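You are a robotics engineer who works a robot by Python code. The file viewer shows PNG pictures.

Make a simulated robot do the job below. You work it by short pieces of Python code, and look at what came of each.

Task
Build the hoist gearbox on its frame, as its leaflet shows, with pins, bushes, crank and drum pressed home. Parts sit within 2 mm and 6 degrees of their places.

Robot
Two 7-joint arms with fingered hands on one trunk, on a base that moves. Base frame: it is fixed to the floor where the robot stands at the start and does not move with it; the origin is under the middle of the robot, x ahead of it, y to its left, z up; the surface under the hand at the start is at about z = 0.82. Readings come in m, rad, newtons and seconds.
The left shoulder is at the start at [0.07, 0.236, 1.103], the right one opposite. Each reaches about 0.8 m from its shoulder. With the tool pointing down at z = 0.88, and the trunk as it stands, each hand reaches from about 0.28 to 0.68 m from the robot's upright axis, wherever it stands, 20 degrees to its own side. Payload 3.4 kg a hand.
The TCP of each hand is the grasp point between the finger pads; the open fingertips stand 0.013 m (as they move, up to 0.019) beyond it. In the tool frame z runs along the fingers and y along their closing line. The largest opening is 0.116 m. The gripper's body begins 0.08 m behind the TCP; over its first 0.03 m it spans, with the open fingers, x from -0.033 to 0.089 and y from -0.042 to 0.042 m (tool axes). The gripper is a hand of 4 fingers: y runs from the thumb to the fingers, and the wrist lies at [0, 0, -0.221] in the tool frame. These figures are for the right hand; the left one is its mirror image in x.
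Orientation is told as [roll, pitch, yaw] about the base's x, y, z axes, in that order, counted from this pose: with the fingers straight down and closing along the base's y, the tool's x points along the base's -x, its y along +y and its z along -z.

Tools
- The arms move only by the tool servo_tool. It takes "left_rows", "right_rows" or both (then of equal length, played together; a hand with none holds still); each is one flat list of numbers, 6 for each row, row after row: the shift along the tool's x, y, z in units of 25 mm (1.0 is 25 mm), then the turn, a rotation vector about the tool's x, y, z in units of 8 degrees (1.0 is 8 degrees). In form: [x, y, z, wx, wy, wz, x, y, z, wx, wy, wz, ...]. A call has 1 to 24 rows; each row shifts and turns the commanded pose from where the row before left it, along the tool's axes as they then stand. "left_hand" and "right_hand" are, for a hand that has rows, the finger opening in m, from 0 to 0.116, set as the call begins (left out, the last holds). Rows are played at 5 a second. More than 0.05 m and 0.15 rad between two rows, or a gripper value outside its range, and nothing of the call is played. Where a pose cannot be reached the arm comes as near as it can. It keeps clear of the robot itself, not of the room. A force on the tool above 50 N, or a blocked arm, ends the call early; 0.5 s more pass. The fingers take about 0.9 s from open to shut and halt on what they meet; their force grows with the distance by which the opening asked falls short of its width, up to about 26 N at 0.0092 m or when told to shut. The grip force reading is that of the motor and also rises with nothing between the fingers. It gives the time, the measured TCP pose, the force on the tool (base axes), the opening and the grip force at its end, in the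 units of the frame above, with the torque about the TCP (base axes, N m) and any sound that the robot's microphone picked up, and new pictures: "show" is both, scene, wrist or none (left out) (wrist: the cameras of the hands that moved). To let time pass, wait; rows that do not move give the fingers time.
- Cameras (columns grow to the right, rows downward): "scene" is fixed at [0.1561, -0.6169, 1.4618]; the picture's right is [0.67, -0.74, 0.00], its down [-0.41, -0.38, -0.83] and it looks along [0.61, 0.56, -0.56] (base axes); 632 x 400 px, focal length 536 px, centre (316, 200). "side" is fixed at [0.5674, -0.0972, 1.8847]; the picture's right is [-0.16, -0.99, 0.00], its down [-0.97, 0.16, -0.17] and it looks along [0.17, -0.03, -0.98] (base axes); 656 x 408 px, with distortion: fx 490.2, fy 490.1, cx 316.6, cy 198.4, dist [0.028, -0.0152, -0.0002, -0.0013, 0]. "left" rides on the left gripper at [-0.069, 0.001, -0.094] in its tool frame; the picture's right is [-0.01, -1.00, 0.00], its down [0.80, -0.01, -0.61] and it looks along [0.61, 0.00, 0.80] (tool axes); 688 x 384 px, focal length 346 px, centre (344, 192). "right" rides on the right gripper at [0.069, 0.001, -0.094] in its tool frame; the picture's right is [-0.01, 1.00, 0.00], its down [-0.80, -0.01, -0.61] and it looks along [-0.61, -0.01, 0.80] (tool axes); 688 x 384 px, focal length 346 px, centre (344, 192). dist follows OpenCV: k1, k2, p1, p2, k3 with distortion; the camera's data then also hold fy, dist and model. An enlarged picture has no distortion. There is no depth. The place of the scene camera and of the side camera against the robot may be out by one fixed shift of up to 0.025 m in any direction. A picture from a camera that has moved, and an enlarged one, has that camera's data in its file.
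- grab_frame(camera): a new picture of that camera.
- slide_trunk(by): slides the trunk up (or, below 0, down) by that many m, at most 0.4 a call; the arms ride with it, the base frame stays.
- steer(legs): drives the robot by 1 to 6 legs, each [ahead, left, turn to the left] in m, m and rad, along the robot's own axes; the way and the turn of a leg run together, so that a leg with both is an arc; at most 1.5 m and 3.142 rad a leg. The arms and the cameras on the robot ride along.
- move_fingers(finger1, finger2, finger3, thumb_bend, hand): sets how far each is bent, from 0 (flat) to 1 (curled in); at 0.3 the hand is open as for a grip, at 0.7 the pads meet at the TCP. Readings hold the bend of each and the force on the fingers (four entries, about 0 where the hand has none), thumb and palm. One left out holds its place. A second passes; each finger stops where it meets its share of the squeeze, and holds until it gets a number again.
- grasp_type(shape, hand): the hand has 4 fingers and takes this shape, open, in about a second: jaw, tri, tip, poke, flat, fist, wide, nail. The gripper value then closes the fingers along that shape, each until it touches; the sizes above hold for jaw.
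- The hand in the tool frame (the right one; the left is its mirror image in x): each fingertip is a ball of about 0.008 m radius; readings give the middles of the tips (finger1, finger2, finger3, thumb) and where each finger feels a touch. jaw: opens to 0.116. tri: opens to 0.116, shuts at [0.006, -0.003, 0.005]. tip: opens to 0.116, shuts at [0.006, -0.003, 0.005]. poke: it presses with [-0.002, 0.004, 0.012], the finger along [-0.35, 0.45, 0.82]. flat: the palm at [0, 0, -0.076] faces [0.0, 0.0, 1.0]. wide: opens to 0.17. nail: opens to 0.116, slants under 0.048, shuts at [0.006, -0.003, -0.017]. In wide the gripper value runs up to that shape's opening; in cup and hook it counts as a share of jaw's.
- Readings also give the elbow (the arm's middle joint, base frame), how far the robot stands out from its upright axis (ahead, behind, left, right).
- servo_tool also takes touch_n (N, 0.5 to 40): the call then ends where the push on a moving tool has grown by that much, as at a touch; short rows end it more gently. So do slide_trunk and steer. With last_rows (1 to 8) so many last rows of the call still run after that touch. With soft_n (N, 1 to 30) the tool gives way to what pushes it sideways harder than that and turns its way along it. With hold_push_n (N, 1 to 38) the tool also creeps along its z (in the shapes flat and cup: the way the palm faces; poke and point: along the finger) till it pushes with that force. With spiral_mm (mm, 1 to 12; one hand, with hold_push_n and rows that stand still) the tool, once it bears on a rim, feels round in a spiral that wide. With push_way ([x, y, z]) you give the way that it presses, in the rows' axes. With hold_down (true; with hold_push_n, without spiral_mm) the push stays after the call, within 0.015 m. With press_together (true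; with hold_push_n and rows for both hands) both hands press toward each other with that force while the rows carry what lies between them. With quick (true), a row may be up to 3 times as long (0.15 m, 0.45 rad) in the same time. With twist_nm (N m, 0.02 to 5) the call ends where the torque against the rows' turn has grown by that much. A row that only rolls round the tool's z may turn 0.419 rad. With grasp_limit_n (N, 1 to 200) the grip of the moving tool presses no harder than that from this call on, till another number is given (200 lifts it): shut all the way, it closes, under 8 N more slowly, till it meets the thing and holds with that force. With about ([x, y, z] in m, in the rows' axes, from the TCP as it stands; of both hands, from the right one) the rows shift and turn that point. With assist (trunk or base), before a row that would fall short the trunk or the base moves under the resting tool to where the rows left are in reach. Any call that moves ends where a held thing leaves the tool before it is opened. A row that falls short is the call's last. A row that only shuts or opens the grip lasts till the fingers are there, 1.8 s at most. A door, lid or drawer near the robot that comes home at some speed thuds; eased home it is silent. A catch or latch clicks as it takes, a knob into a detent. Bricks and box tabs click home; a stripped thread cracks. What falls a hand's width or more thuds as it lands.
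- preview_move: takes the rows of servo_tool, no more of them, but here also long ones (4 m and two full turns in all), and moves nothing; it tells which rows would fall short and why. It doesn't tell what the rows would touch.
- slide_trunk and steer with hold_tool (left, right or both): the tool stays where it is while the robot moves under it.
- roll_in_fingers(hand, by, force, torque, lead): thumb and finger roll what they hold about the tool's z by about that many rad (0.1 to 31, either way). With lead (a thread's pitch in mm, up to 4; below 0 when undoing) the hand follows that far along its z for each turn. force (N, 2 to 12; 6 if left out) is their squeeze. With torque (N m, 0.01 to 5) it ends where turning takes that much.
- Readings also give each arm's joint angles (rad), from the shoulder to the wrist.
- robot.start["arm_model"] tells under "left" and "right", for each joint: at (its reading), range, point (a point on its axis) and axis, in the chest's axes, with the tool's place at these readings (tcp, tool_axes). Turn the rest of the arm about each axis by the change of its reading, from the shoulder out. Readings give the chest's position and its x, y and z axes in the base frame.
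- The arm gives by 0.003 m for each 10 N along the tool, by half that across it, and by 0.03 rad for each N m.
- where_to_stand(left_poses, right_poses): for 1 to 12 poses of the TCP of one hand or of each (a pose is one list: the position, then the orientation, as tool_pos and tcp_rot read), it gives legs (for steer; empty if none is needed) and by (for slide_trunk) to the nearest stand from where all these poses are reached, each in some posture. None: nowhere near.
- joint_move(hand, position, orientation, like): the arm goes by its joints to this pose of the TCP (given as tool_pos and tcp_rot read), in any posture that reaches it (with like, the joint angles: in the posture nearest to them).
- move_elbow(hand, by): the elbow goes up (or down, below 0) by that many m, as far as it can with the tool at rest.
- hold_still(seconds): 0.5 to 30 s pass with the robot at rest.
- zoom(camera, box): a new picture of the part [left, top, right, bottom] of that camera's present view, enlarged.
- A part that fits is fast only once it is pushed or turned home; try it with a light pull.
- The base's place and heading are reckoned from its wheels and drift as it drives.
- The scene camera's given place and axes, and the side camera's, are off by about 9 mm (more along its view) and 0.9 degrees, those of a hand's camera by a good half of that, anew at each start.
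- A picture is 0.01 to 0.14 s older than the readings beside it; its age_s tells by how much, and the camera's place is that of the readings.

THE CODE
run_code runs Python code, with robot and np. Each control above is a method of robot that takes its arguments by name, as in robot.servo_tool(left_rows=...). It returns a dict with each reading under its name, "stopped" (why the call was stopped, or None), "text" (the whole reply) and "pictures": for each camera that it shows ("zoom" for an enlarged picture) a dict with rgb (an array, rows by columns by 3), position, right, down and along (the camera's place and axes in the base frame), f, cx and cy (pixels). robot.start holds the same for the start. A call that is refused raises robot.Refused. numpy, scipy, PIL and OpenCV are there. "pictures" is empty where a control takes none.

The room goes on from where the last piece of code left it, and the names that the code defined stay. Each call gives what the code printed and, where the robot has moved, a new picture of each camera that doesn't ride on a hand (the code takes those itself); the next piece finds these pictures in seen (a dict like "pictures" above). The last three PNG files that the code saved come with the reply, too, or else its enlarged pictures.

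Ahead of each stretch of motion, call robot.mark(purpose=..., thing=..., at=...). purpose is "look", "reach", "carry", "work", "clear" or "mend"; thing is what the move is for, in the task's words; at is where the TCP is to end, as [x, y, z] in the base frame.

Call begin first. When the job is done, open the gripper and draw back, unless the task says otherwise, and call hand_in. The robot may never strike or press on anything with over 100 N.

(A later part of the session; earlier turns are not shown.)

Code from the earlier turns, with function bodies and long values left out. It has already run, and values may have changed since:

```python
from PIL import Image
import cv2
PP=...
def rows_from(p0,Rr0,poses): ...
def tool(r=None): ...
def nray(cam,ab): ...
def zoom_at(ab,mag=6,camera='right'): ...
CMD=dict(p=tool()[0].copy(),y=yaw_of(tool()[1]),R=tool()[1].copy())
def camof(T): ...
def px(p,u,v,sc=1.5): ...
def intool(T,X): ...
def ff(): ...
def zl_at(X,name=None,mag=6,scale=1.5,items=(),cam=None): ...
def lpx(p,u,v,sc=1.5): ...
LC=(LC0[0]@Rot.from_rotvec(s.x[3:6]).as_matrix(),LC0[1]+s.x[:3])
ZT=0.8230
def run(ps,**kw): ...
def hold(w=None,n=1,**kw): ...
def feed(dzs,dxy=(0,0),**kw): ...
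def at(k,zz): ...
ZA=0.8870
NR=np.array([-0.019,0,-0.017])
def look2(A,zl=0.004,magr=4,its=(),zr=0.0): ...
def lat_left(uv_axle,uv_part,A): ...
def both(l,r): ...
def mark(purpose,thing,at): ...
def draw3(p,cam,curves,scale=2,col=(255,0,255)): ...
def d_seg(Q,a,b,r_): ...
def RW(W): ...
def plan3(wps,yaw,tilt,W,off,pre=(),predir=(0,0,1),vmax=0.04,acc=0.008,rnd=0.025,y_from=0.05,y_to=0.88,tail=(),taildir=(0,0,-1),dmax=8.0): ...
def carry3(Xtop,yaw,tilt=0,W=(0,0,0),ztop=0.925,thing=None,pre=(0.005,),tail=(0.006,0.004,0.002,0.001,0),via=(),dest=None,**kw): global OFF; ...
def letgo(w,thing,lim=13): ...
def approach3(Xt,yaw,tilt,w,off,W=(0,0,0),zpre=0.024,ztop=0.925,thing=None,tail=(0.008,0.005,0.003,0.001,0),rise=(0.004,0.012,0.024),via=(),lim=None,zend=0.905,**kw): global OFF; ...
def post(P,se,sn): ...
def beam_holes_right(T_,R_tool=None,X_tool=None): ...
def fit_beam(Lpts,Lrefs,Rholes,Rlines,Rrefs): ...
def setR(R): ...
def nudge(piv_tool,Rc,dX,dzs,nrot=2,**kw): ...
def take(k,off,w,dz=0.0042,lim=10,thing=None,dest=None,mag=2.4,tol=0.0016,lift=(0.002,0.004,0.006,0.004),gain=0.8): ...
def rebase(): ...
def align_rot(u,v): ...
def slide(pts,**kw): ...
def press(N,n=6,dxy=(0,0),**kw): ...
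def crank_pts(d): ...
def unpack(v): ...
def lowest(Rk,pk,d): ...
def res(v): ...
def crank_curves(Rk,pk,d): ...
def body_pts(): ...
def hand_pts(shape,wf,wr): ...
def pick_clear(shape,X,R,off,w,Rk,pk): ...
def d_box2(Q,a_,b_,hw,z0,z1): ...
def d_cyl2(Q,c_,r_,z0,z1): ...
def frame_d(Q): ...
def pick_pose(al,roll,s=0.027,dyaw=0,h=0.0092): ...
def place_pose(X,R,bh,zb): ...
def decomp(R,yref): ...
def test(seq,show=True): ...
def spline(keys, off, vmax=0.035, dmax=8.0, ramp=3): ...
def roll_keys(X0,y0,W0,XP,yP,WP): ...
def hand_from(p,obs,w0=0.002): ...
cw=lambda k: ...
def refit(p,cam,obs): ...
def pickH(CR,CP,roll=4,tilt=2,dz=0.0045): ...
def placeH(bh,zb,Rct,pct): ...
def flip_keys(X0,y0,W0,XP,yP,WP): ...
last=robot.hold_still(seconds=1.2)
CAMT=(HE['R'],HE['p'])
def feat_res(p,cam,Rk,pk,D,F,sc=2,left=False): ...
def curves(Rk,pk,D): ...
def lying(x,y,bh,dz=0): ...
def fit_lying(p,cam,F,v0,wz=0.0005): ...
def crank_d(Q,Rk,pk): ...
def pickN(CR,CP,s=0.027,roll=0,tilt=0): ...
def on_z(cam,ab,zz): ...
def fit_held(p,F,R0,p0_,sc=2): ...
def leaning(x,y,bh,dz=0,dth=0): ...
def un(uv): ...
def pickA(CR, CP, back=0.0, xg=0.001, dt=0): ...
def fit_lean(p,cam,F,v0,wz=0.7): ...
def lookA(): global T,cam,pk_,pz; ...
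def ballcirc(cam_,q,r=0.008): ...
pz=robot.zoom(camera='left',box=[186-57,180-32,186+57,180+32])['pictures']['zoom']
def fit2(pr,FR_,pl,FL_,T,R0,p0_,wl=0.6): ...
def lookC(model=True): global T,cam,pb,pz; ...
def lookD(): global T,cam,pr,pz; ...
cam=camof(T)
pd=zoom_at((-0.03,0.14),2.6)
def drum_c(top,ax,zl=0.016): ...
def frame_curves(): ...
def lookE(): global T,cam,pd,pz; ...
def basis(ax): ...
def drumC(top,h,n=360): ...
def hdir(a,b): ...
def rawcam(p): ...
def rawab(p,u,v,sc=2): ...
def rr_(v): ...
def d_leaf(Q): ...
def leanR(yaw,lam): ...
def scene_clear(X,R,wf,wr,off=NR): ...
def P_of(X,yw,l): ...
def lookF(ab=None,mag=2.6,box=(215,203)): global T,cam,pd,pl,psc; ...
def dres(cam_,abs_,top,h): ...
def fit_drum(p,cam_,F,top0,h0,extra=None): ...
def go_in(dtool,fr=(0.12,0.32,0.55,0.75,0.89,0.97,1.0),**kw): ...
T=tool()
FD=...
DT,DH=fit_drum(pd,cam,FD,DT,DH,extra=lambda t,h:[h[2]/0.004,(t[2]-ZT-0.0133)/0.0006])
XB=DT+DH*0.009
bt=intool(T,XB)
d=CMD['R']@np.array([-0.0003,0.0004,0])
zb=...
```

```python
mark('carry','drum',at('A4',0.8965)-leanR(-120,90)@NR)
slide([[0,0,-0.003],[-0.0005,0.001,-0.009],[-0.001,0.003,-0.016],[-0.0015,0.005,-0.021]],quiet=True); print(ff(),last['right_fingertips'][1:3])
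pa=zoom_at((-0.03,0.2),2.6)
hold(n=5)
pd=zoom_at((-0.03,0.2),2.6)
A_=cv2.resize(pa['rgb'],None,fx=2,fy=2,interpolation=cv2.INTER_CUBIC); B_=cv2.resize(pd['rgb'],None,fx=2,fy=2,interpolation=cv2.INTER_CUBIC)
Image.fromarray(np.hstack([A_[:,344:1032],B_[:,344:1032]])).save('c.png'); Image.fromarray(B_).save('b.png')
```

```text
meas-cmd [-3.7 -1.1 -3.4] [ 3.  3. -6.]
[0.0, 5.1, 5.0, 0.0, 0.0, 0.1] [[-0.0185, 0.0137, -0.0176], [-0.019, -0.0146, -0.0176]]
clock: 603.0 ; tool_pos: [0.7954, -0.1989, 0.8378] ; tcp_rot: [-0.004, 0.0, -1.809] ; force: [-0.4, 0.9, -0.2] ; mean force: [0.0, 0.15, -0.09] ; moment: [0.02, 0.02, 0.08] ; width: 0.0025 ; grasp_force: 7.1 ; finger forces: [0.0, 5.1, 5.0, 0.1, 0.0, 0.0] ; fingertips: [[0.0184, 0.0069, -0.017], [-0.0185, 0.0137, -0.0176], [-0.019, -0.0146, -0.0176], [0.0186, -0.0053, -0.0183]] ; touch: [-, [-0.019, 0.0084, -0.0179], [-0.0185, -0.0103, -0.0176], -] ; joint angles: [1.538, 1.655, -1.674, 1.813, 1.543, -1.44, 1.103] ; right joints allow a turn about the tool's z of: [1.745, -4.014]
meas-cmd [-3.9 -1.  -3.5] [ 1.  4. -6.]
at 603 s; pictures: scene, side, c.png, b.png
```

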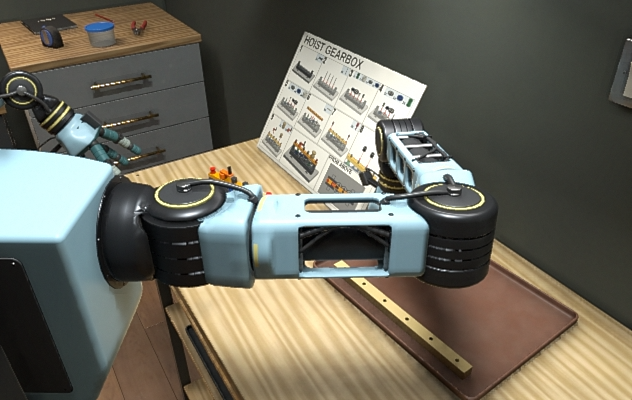

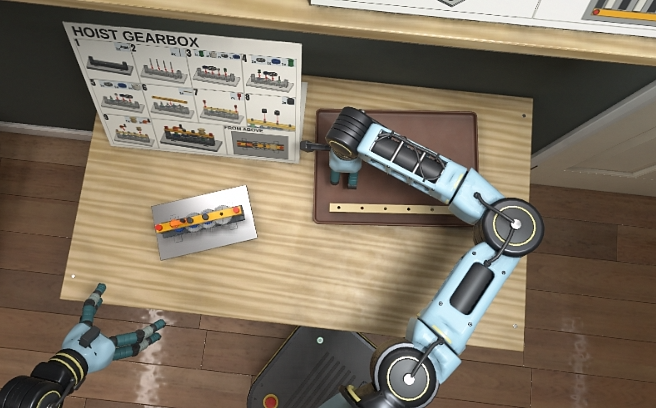

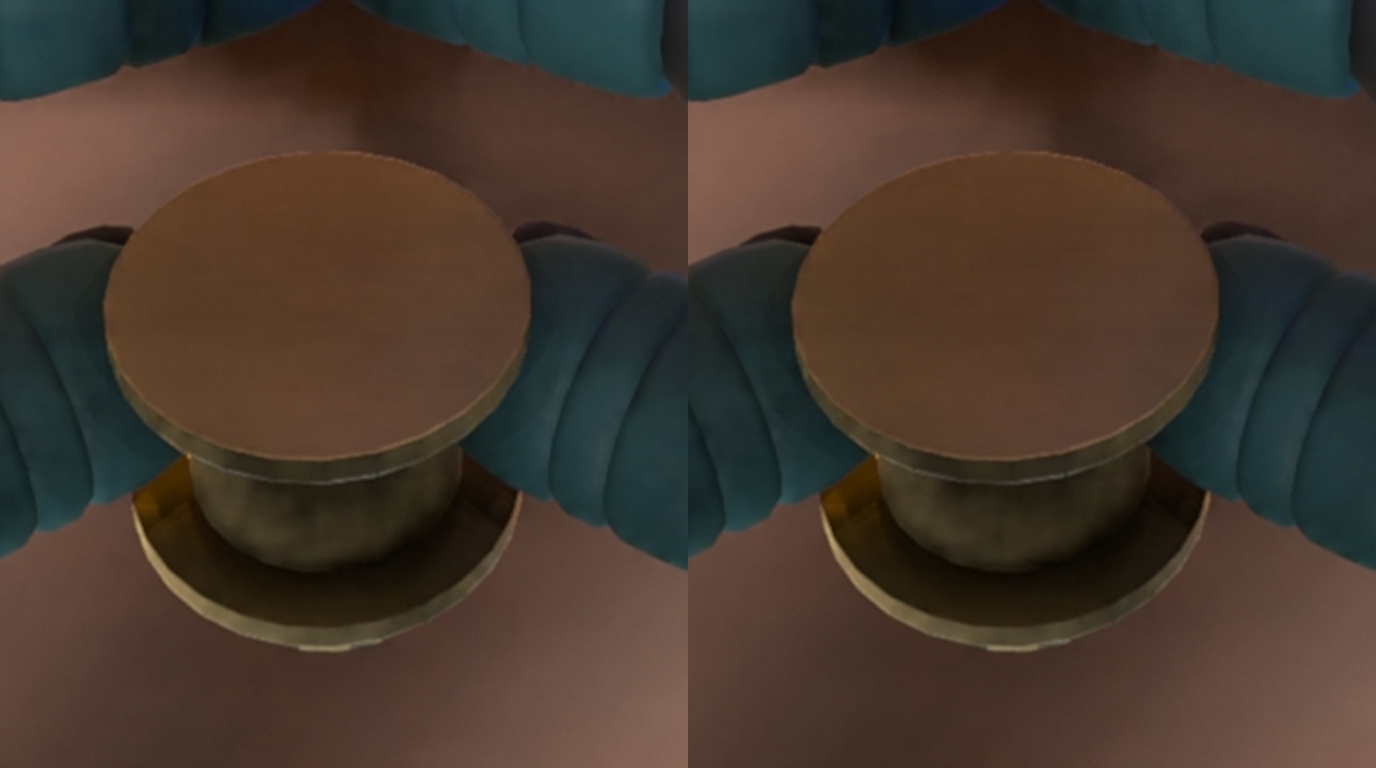

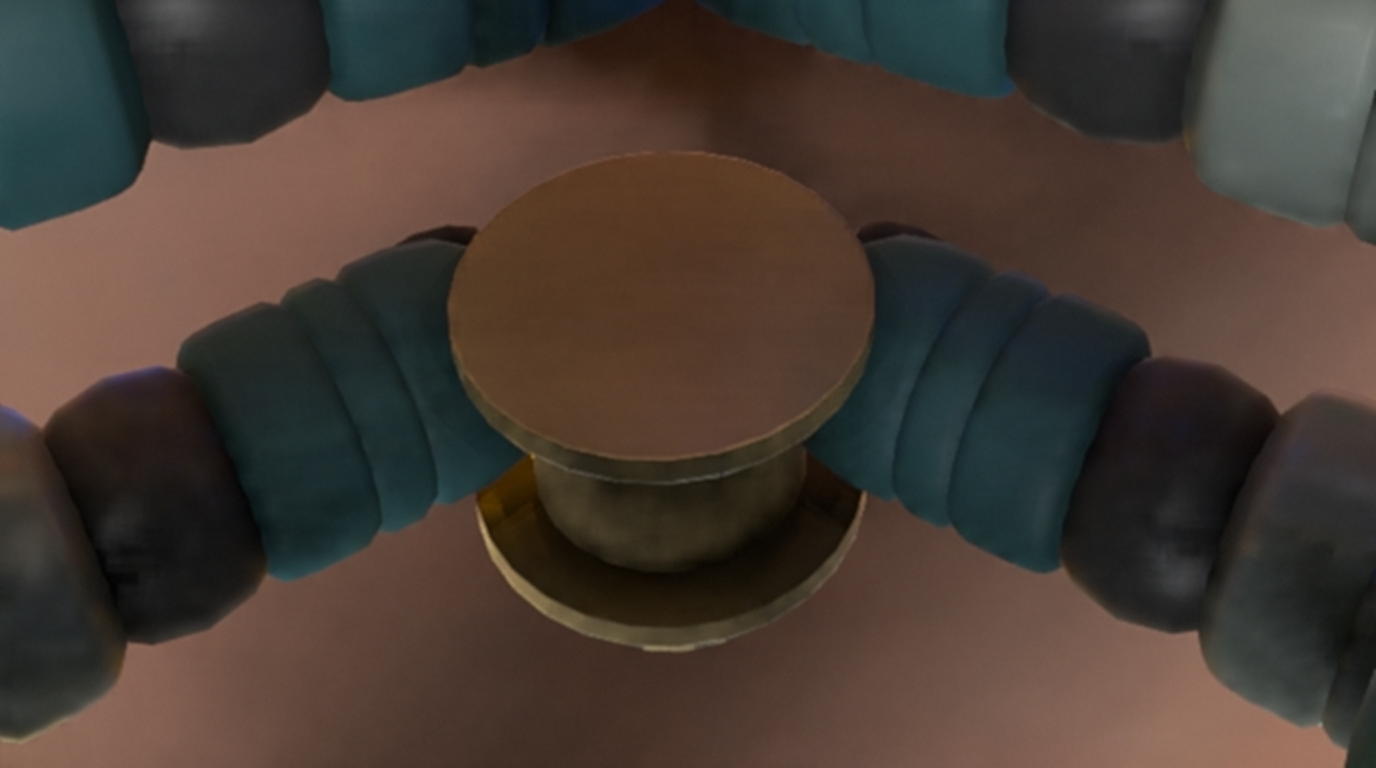

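```python
FD=[(0,(662,151)),(0,(662,460)),(0,(448,305)),(0,(875,300)),(1,(665,484)),(2,(670,627)),(3,(476,505)),(3,(865,500)),(3,(600,640)),(3,(745,634)),(4,(670,652)),('bar',(535,470)),('bar',(806,465))]
dT,dH=fit_drum(pd,CAMT,FD,np.array([-0.010,0,-0.019]),np.array([-1.,0,0]),extra=lambda t,h:[((t+h*0.009)[0]+0.0188)/0.0005])
dB=dT+dH*0.024; print(dT.round(4),dH.round(3),'barrel',(dT+dH*0.009).round(4),'bottom',dB.round(4))
Image.fromarray(draw3(pd,CAMT,drumC(dT,dH,70),2)).save('b.png')
def Rplace(yw):
    R=leanR(yw,90); a=R@dH; ax=np.cross(a,[0,0,-1.]); return RW(ax/np.linalg.norm(ax)*np.arcsin(np.linalg.norm(ax)))@R
YW=-120; RP=Rplace(YW); yP,WP=decomp(RP,YW); OFFH=np.array([-0.002,-0.0007,-0.002])
XP=at('A4',ZA+0.007)+RP@(NR-dB)-OFFH
y0,W0=decomp(CMD['R'],-100); X0=CMD['p']+CMD['R']@NR
Wl=lambda yw,l: decomp(leanR(yw,l),yw)[1]
keys=[(X0,y0,W0),(np.array([0.78,-0.175,0.89]),-106,Wl(-106,5)),(np.array([0.757,-0.09,0.925]),-112,Wl(-112,17)),(np.array([0.737,0.0,0.947]),-117,Wl(-117,37)),(np.array([0.728,0.055,0.947]),-120,Wl(-120,63)),(XP+[0,0,0.016],yP,WP*0.975),(XP,yP,WP)]
seq=spline(keys,NR,dmax=6.5,vmax=0.03); print(len(seq))
Qd=np.vstack(drumC(dT,dH,24))
for q,R,y,_ in seq:
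    fd=frame_d(q+OFFH+Qd@R.T); dd=min(min(v.min() for v in fd.values()),d_cyl2(q+OFFH+Qd@R.T,PP['P2'],0.006,0.88,0.892).min())
    print((q+R@NR).round(3),scene_clear(q+R@NR+OFFH,R,0.0,0.013),'drum %.1f'%(dd*1e3))
print(robot.preview_move(right_rows=rows_from(CMD['p'],CMD['R'],[(q,R) for q,R,_,_ in seq]+[(seq[-1][0]-[0,0,0.015],seq[-1][1])]))['text'])
```

```text
[ 0.28 -0.54 -0.64 -0.72 -0.09] [-0.2  0.2  0.3  0.2  0.6 -1.3  0.6  0.4 -0.3 -0.5  1.1 -0.2  0.2  0.1 -0.1 -0.1 -0.1 -0.   0.2] sd [0.3  0.07 0.23 0.77 0.71]
[-0.0097 -0.0005 -0.0197] [-1.    -0.006  0.005] barrel [-0.0187 -0.0005 -0.0196] bottom [-0.0337 -0.0006 -0.0196]
20
[ 0.792 -0.21   0.864] {'floor': 30.4, 'rack': 46.0, 'leaf': 34.9, 'rim': 33.2, 'frame': 155.6} drum 26.8
[ 0.787 -0.196  0.876] {'floor': 41.9, 'rack': 53.3, 'leaf': 48.1, 'rim': 35.0, 'frame': 149.0} drum 38.2
[ 0.779 -0.173  0.891] {'floor': 56.7, 'rack': 61.9, 'leaf': 34.6, 'rim': 48.3, 'frame': 139.6} drum 52.9
[ 0.772 -0.149  0.903] {'floor': 68.7, 'rack': 67.6, 'leaf': 30.6, 'rim': 58.5, 'frame': 129.4} drum 64.7
[ 0.765 -0.123  0.914] {'floor': 79.0, 'rack': 79.3, 'leaf': 39.4, 'rim': 67.0, 'frame': 110.9} drum 74.7
[ 0.759 -0.097  0.923] {'floor': 90.8, 'rack': 96.8, 'leaf': 55.4, 'rim': 78.6, 'frame': 95.7} drum 83.3
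[ 0.752 -0.071  0.931] {'floor': 99.1, 'rack': 118.7, 'leaf': 67.2, 'rim': 95.6, 'frame': 83.4} drum 91.3
[ 0.746 -0.045  0.939] {'floor': 107.2, 'rack': 139.3, 'leaf': 82.7, 'rim': 115.8, 'frame': 72.4} drum 80.6
[ 0.741 -0.019  0.945] {'floor': 113.2, 'rack': 159.6, 'leaf': 96.6, 'rim': 135.2, 'frame': 62.5} drum 64.7
[0.737 0.002 0.947] {'floor': 115.0, 'rack': 169.5, 'leaf': 106.0, 'rim': 144.7, 'frame': 50.9} drum 51.8
[0.733 0.019 0.947] {'floor': 115.2, 'rack': 175.5, 'leaf': 112.6, 'rim': 150.4, 'frame': 44.4} drum 42.5
[0.731 0.033 0.947] {'floor': 115.5, 'rack': 179.3, 'leaf': 117.9, 'rim': 155.4, 'frame': 43.6} drum 38.2
[0.729 0.045 0.947] {'floor': 116.0, 'rack': 177.9, 'leaf': 121.9, 'rim': 159.6, 'frame': 44.5} drum 37.2
[0.728 0.055 0.947] {'floor': 116.5, 'rack': 170.7, 'leaf': 124.1, 'rim': 155.6, 'frame': 45.1} drum 37.4
[0.728 0.062 0.946] {'floor': 115.3, 'rack': 158.7, 'leaf': 124.1, 'rim': 141.4, 'frame': 44.6} drum 37.9
[0.728 0.068 0.942] {'floor': 111.8, 'rack': 140.6, 'leaf': 122.6, 'rim': 124.6, 'frame': 42.6} drum 36.3
[0.728 0.073 0.937] {'floor': 105.5, 'rack': 117.7, 'leaf': 119.6, 'rim': 102.2, 'frame': 38.1} drum 31.9
[0.728 0.076 0.93 ] {'floor': 90.1, 'rack': 98.6, 'leaf': 115.7, 'rim': 79.7, 'frame': 30.9} drum 26.6
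[0.728 0.076 0.918] {'floor': 68.6, 'rack': 81.7, 'leaf': 109.4, 'rim': 59.3, 'frame': 20.8} drum 19.0
[0.728 0.076 0.911] {'floor': 58.6, 'rack': 74.3, 'leaf': 105.6, 'rim': 49.9, 'frame': 14.9} drum 13.2
every row is in reach
right fingertips at the last pose, as now bent (base frame): [[0.732, 0.071, 0.931], [0.738, 0.067, 0.893], [0.713, 0.082, 0.893], [0.721, 0.077, 0.931]]
at 603 s; pictures: scene, side, b.png
```

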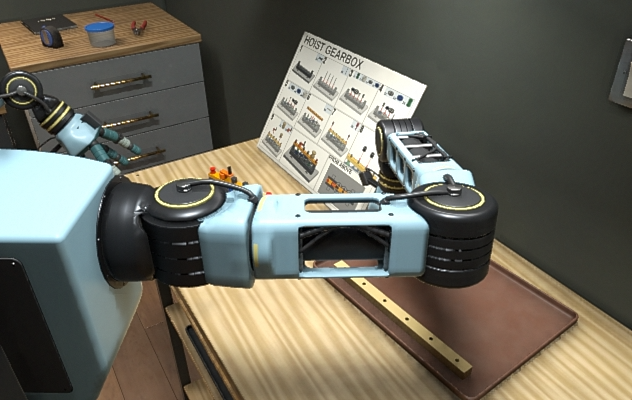

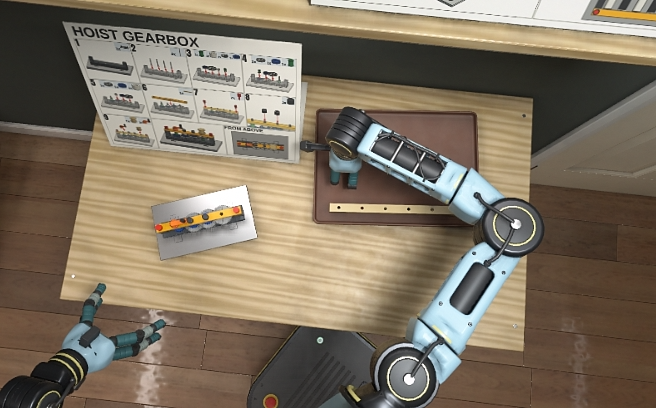

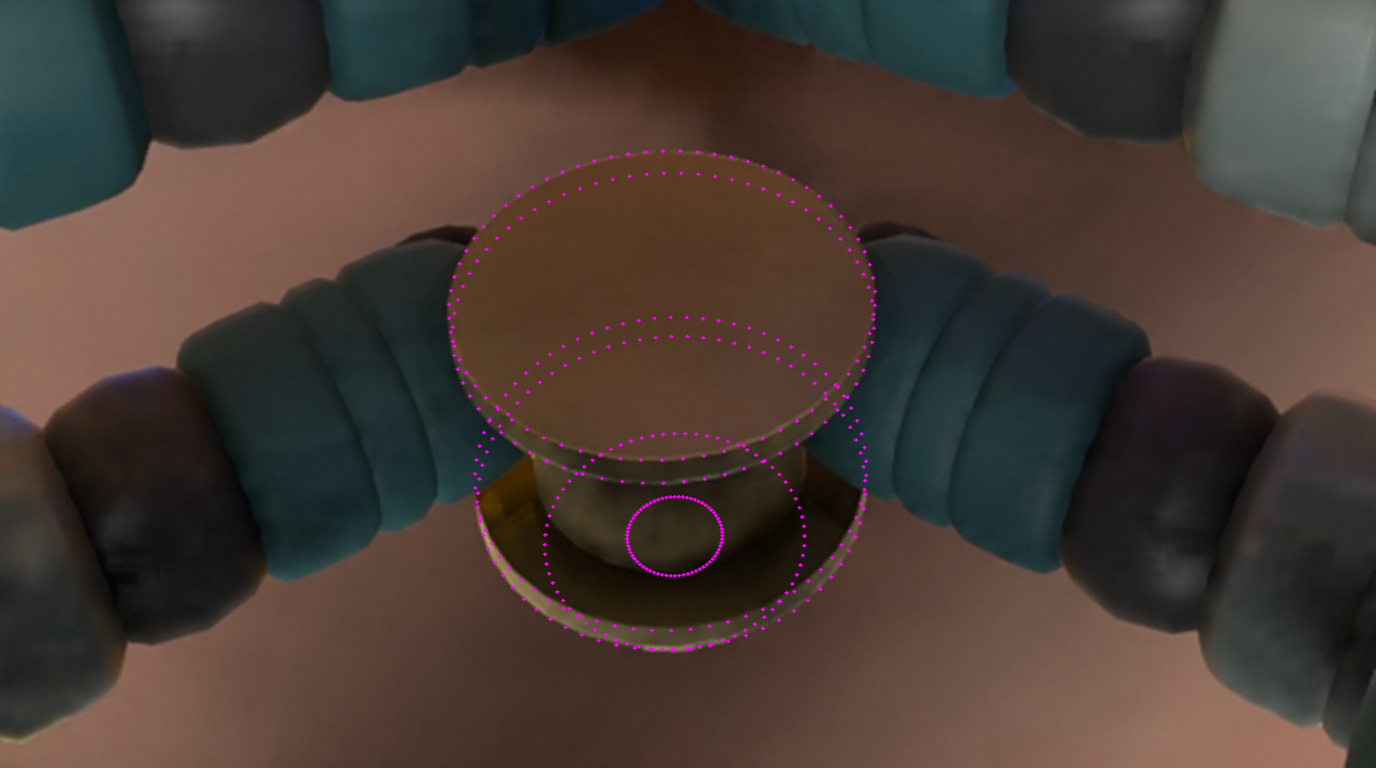

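```python
mark('carry','drum',at('A4',0.8815)-RP@dB)
run(seq[:15],quiet=True); print(last['stopped'],last['right_elbow'],ff(),last['right_joint angles'])
if (not last['stopped']) and last['right_elbow'][2]>0.97 and ff()[1]>2 and np.linalg.norm(tool()[0]-CMD['p'])<0.01:
    t_=robot.preview_move(right_rows=rows_from(CMD['p'],CMD['R'],[(q,R) for q,R,_,_ in seq[15:]]+[(seq[-1][0]-[0,0,0.015],seq[-1][1])]))['text'].split('\n')[0]; print(t_)
    if 'every row' in t_: run(seq[15:]); print(last['right_elbow'])
CMD['y'],CMD['W']=decomp(CMD['R'],-120)
def lookG():
    global T,cam,pd,pz
    T=tool(); cam=camof(T)
    pz=zl_at(at('A4',0.893),'a.png',6,2,[]); look2.l=pz
    pd=zoom_at((-0.03,0.28),2.3)
    Image.fromarray(draw3(pd,cam,frame_curves()+drumC(T[0]+T[1]@dT,T[1]@dH,50),2)).save('b.png')
    print('drum bottom',(T[0]+T[1]@dB).round(4),'axis',(T[1]@dH).round(3),'axle',PP['A4'].round(4))
lookG()
```

```text
meas-cmd [-1.5 -1.6 -1.1] [-2.  1. -4.]
None [0.59, -0.3938, 1.0964] [0.1, 5.2, 5.1, 0.0, 0.0, 0.0] [1.367, 1.573, -1.634, 2.382, 0.237, -0.508, 2.843]
every row is in reach
clock: 610.6 ; tool_pos: [0.7342, 0.0902, 0.927] ; tcp_rot: [0.055, 1.559, -2.042] ; force: [0.7, 0.3, -0.3] ; moment: [0.0, 0.04, -0.01] ; width: 0.0024 ; grasp_force: 6.7 ; finger forces: [0.0, 5.1, 5.0, 0.0, 0.0, 0.0] ; fingertips: [[0.0184, 0.0069, -0.017], [-0.0185, 0.0137, -0.0176], [-0.019, -0.0146, -0.0176], [0.0186, -0.0053, -0.0183]] ; touch: [-, [-0.019, 0.0086, -0.018], [-0.0191, -0.0098, -0.0194], -] ; joint angles: [2.55, 1.672, -2.574, 2.457, 0.037, -0.494, 3.019] ; right joints allow a turn about the tool's z of: [2.443, -6.283]
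meas-cmd [-2.6 -0.6 -2.6] [-4.  8. -3.]
[0.5805, -0.4041, 0.9214]
drum bottom [0.7237 0.0732 0.8935] axis [-0.008 -0.004 -1.   ] axle [0.7245 0.0732 0.887 ]
at 611 s; pictures: scene, side, a.png, b.png
```

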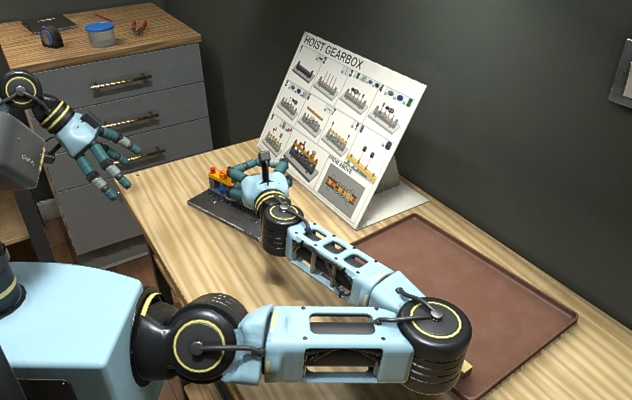

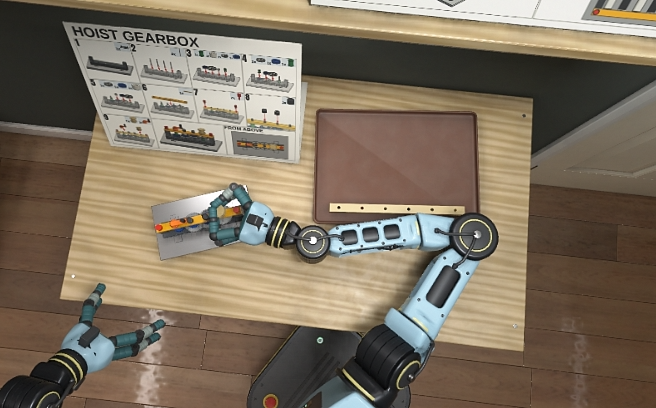

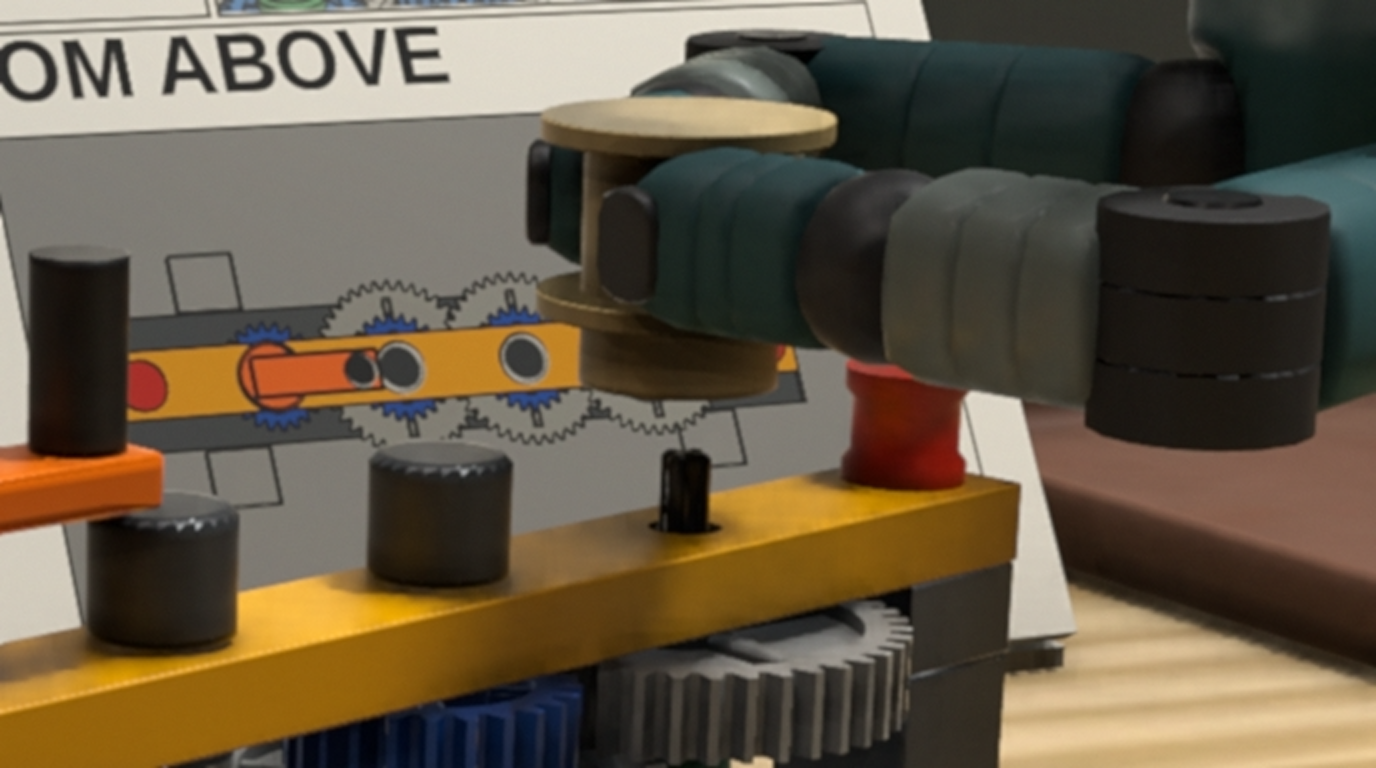

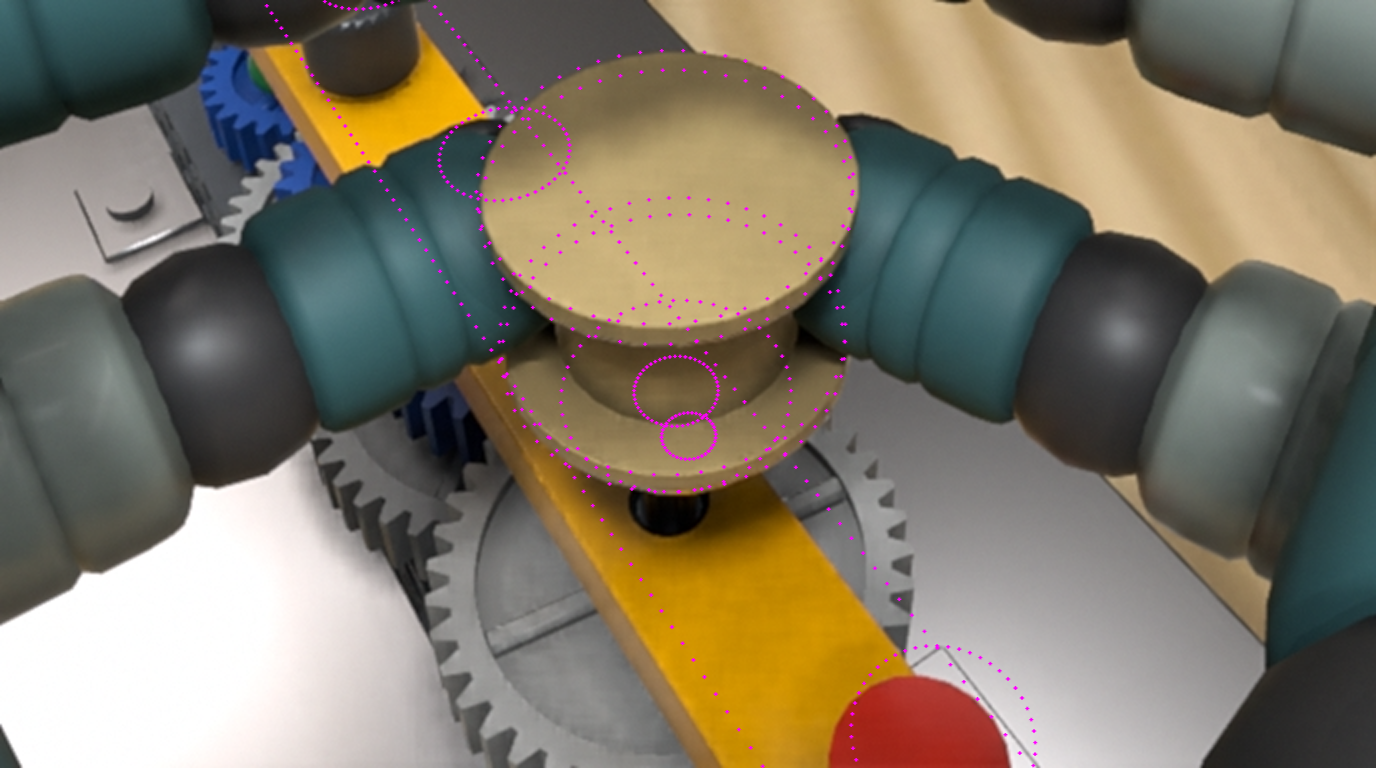

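```python
print(last['text'])
Lm=lat_left((686,455),(679,381),'A4')
Xh=on_z(cam,px(pd,669,503,2),0.8808); hb=T[0]+T[1]@dB; print(Xh,hb,(Xh-hb)*1e3)
def side_of(cam,ab):
    o,d=nray(cam,ab); s=np.array([-d[1],d[0]])/np.linalg.norm(d[:2]); return s*np.sign(s[0])
side=side_of(cam,px(pd,669,503,2)); Rm=(side,(Xh-hb)[:2]@side*1e3); print(side); dxy=both(Lm,Rm)
for dz in (0.012,0.02,0.03):
    print(robot.preview_move(right_rows=rows_from(CMD['p'],CMD['R'],[(CMD['p']+[dxy[0],dxy[1],-dz*k/4],CMD['R']) for k in range(1,5)]))['text'].split('\n')[0])
pr=zoom_at(px(pd,669,470,2),6)
im=cv2.resize(pr['rgb'],None,fx=2,fy=2,interpolation=cv2.INTER_CUBIC); im=np.clip(255*(im/255.)**0.6,0,255).astype(np.uint8); Image.fromarray(im).save('c.png')
p_=robot.zoom(camera='scene',box=[300,230,560,400])['pictures']['zoom']; Image.fromarray(cv2.resize(p_['rgb'],None,fx=2,fy=2,interpolation=cv2.INTER_CUBIC)).save('a.png')
p_=robot.grab_frame(camera='left')['pictures']['left']; Image.fromarray(cv2.resize(p_['rgb'],None,fx=2,fy=2,interpolation=cv2.INTER_CUBIC)[::-1,::-1]).save('b.png')
```

```text
clock: 610.6
left_tool_pos: [0.5546, 0.2644, 0.931]
left_tcp_rot: [-0.001, 0.657, 2.443]
left_force: [-0.1, 0.1, 0.6]
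left_moment: [0.04, 0.01, 0.0]
left_width: 0.1162
left_grasp_force: 0.1
left_shape: jaw
left_bend: [0.3, 0.3, 0.3, 0.3]
left_finger forces: [0.0, 0.1, 0.1, 0.0, 0.0, 0.1]
left_fingertips: [[-0.0197, 0.0655, 0.0053], [0.0182, 0.066, 0.0051], [0.0189, -0.0663, 0.0052], [-0.0184, -0.0662, 0.0047]]
left_joint angles: [1.955, 0.653, -1.564, 1.602, -0.986, 1.194, 1.131]
left_elbow: [0.1617, 0.4062, 1.0276]
right_tool_pos: [0.7342, 0.0902, 0.927]
right_tcp_rot: [0.055, 1.559, -2.042]
right_force: [0.7, 0.3, -0.3]
right_moment: [0.0, 0.04, -0.01]
right_width: 0.0024
right_grasp_force: 6.7
right_shape: nail
right_bend: [0.76, 0.72, 0.71, 0.56]
right_finger forces: [0.0, 5.1, 5.0, 0.0, 0.0, 0.0]
right_fingertips: [[0.0184, 0.0069, -0.017], [-0.0185, 0.0137, -0.0176], [-0.019, -0.0146, -0.0176], [0.0186, -0.0053, -0.0183]]
right_touch: [-, [-0.019, 0.0086, -0.018], [-0.0191, -0.0098, -0.0194], -]
right_joint angles: [2.55, 1.672, -2.574, 2.457, 0.037, -0.494, 3.019]
right_elbow: [0.5805, -0.4041, 0.9214]
right joints allow a turn about the tool's z of: [2.443, -6.283]
trunk travel left (down, up): [-0.611, 0.329]
robot x, y, heading: [0.1886, -0.0688, 0.708]
stands out: [0.577, 0.263, 0.443, 0.579]
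chest position: [0.1894, -0.0681, 0.9414]
chest axes: [[0.7608, 0.649, -0.0023], [-0.649, 0.7608, 0.0007], [0.0022, 0.001, 1.0]]
left: axle z 0.8864 side 0.11 ; part z 0.8932 side -0.78 ; gap 6.82
[0.72195506 0.07222096 0.8808    ] [0.7236504  0.07323164 0.89351613] [ -1.69534163  -1.01068513 -12.71613027]
[ 0.90724563 -0.42060119]
want left 0.89 right -1.11
dxy [-1.23  0.  ]
right hand would fall short: row 2 (row 2: joint 3, 7 at its end (1 is at the shoulder); short by 0.004 m and 0.0 rad; another posture of the arm reaches the last pose; with assist the robot looks for a place from which the rows are in reach)
right hand would fall short: row 1, 3 (row 1: joint 3, 7 at its end (1 is at the shoulder); short by 0.005 m and 0.0 rad; another posture of the arm reaches the last pose; with assist the robot looks for a place from which the rows are in reach)
right hand would fall short: row 1, 3 (row 1: joint 3, 7 at its end (1 is at the shoulder); short by 0.008 m and 0.0 rad; another posture of the arm reaches the last pose; with assist the robot looks for a place from which the rows are in reach)
at 611 s; pictures: scene, side, c.png, a.png, b.png
```

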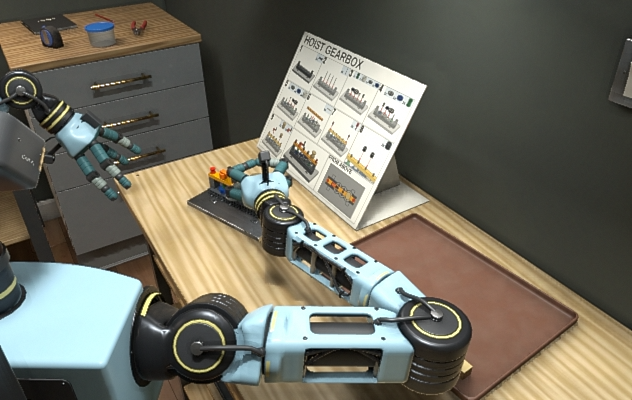

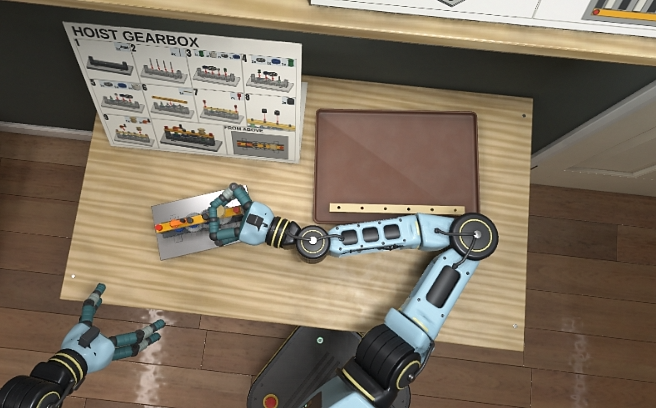

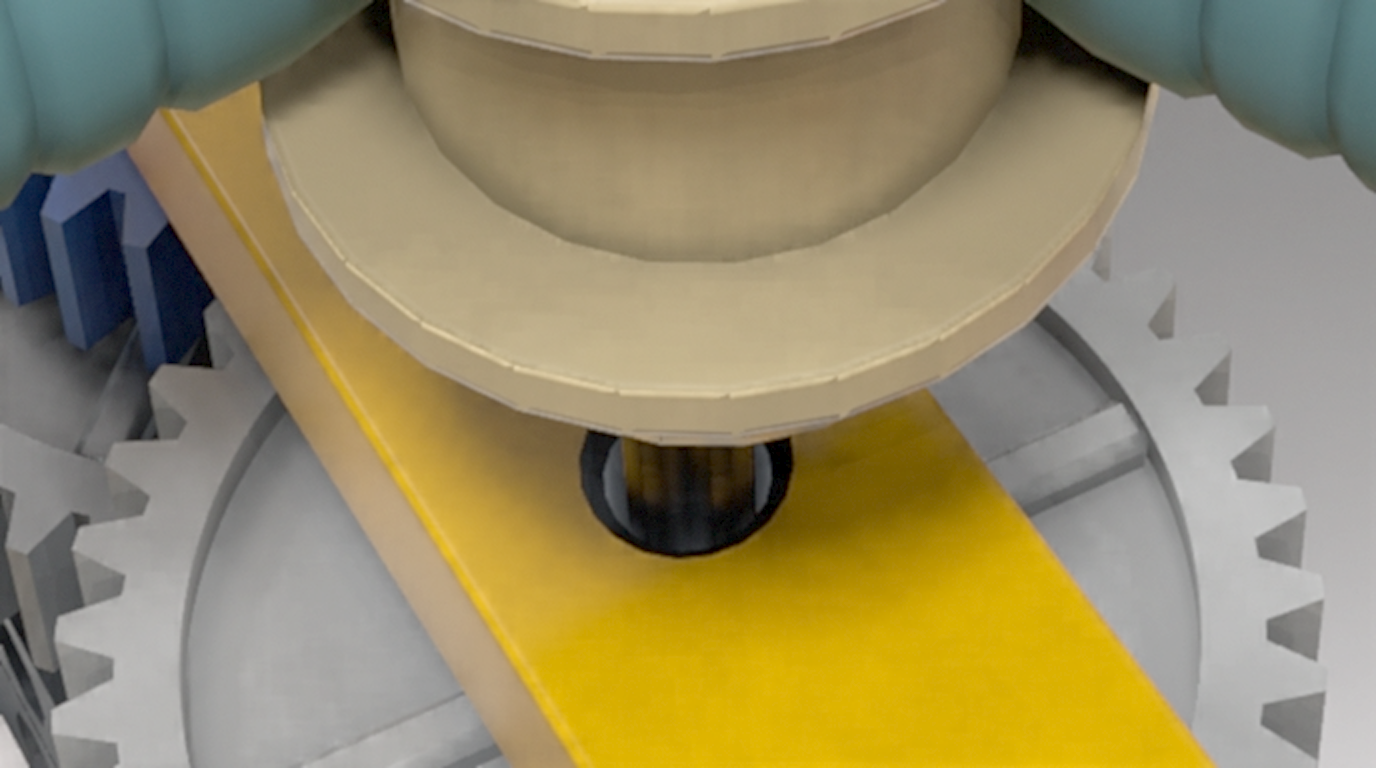

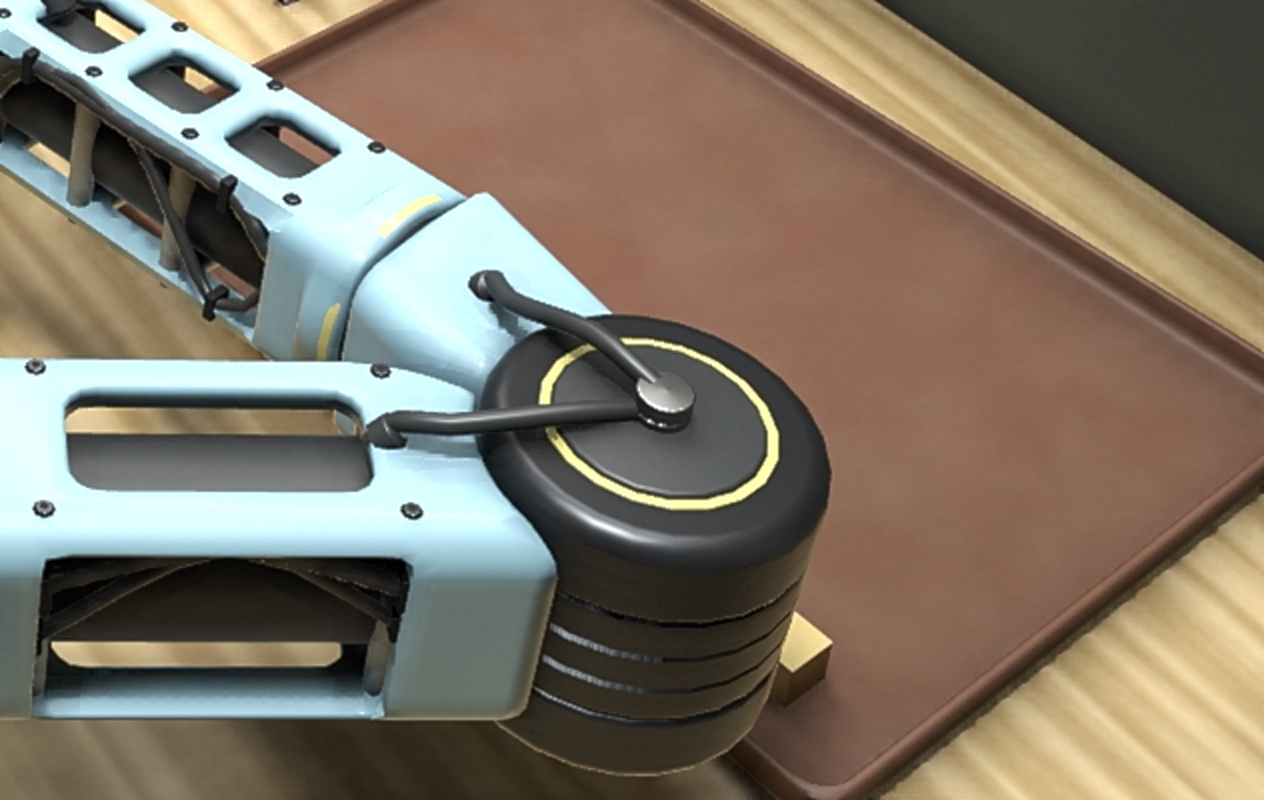

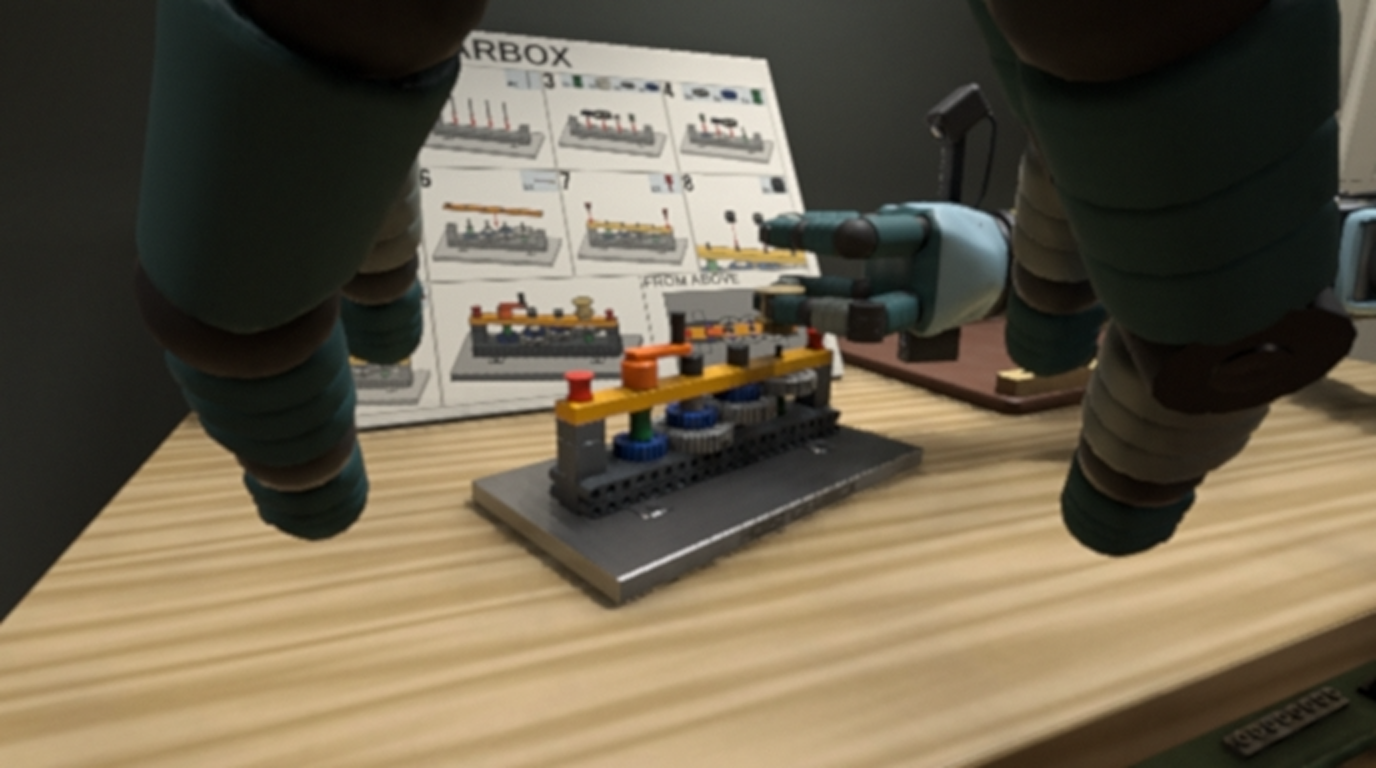

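```python
o,d=nray(LC,lpx(p_,930,361,2) if False else px(p_,1375-930,767-361,2)); 
for t in (0.38,0.42,0.46): print('box under the hand',(o+d/np.linalg.norm(d)*t).round(3),intool(T,o+d/np.linalg.norm(d)*t).round(3))
feed([0.0005,0],dxy=dxy); print(last['chest position'],last['right_elbow'])
def lookH():
    global T,cam,pr,pz
    T=tool(); cam=camof(T)
    pz=zl_at(at('A4',0.893),'a.png',6,2,[]); look2.l=pz
    pr=zoom_at((-0.036,0.334),6)
    im=cv2.resize(pr['rgb'],None,fx=2,fy=2,interpolation=cv2.INTER_CUBIC); im=np.clip(255*(im/255.)**0.7,0,255).astype(np.uint8); Image.fromarray(im).save('c.png')
    print('drum bottom',(T[0]+T[1]@dB).round(4),'axis',(T[1]@dH).round(3),'chest',last['chest position'],'elbow',last['right_elbow'])
lookH()
```

```text
box under the hand [0.66  0.027 0.882] [-0.046 -0.032 -0.091]
box under the hand [ 0.681 -0.006  0.874] [-0.054  0.002 -0.11 ]
box under the hand [ 0.701 -0.039  0.865] [-0.063  0.037 -0.128]
clock: 611.3 ; tool_pos: [0.7324, 0.0897, 0.9272] ; tcp_rot: [0.078, 1.562, -2.018] ; force: [-0.5, -0.1, 0.6] ; moment: [0.0, 0.02, -0.01] ; width: 0.0024 ; grasp_force: 6.7 ; finger forces: [0.0, 5.1, 5.0, 0.0, 0.0, 0.1] ; fingertips: [[0.0184, 0.0069, -0.017], [-0.0185, 0.0137, -0.0176], [-0.019, -0.0146, -0.0176], [0.0186, -0.0053, -0.0183]] ; touch: [-, [-0.0196, 0.009, -0.0182], [-0.0198, -0.01, -0.0188], -] ; joint angles: [2.545, 1.686, -2.569, 2.464, 0.044, -0.492, 3.004] ; right joints allow a turn about the tool's z of: [0.0, -6.109]
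meas-cmd [-3.1 -1.1 -1.9] [-1.  6. -2.]
[0.1894, -0.0682, 0.941] [0.5774, -0.4055, 0.914]
drum bottom [0.7219 0.0728 0.8937] axis [-0.006 -0.001 -1.   ] chest [0.1894, -0.0682, 0.941] elbow [0.5774, -0.4055, 0.914]
at 611 s; pictures: scene, side, a.png, c.png
```

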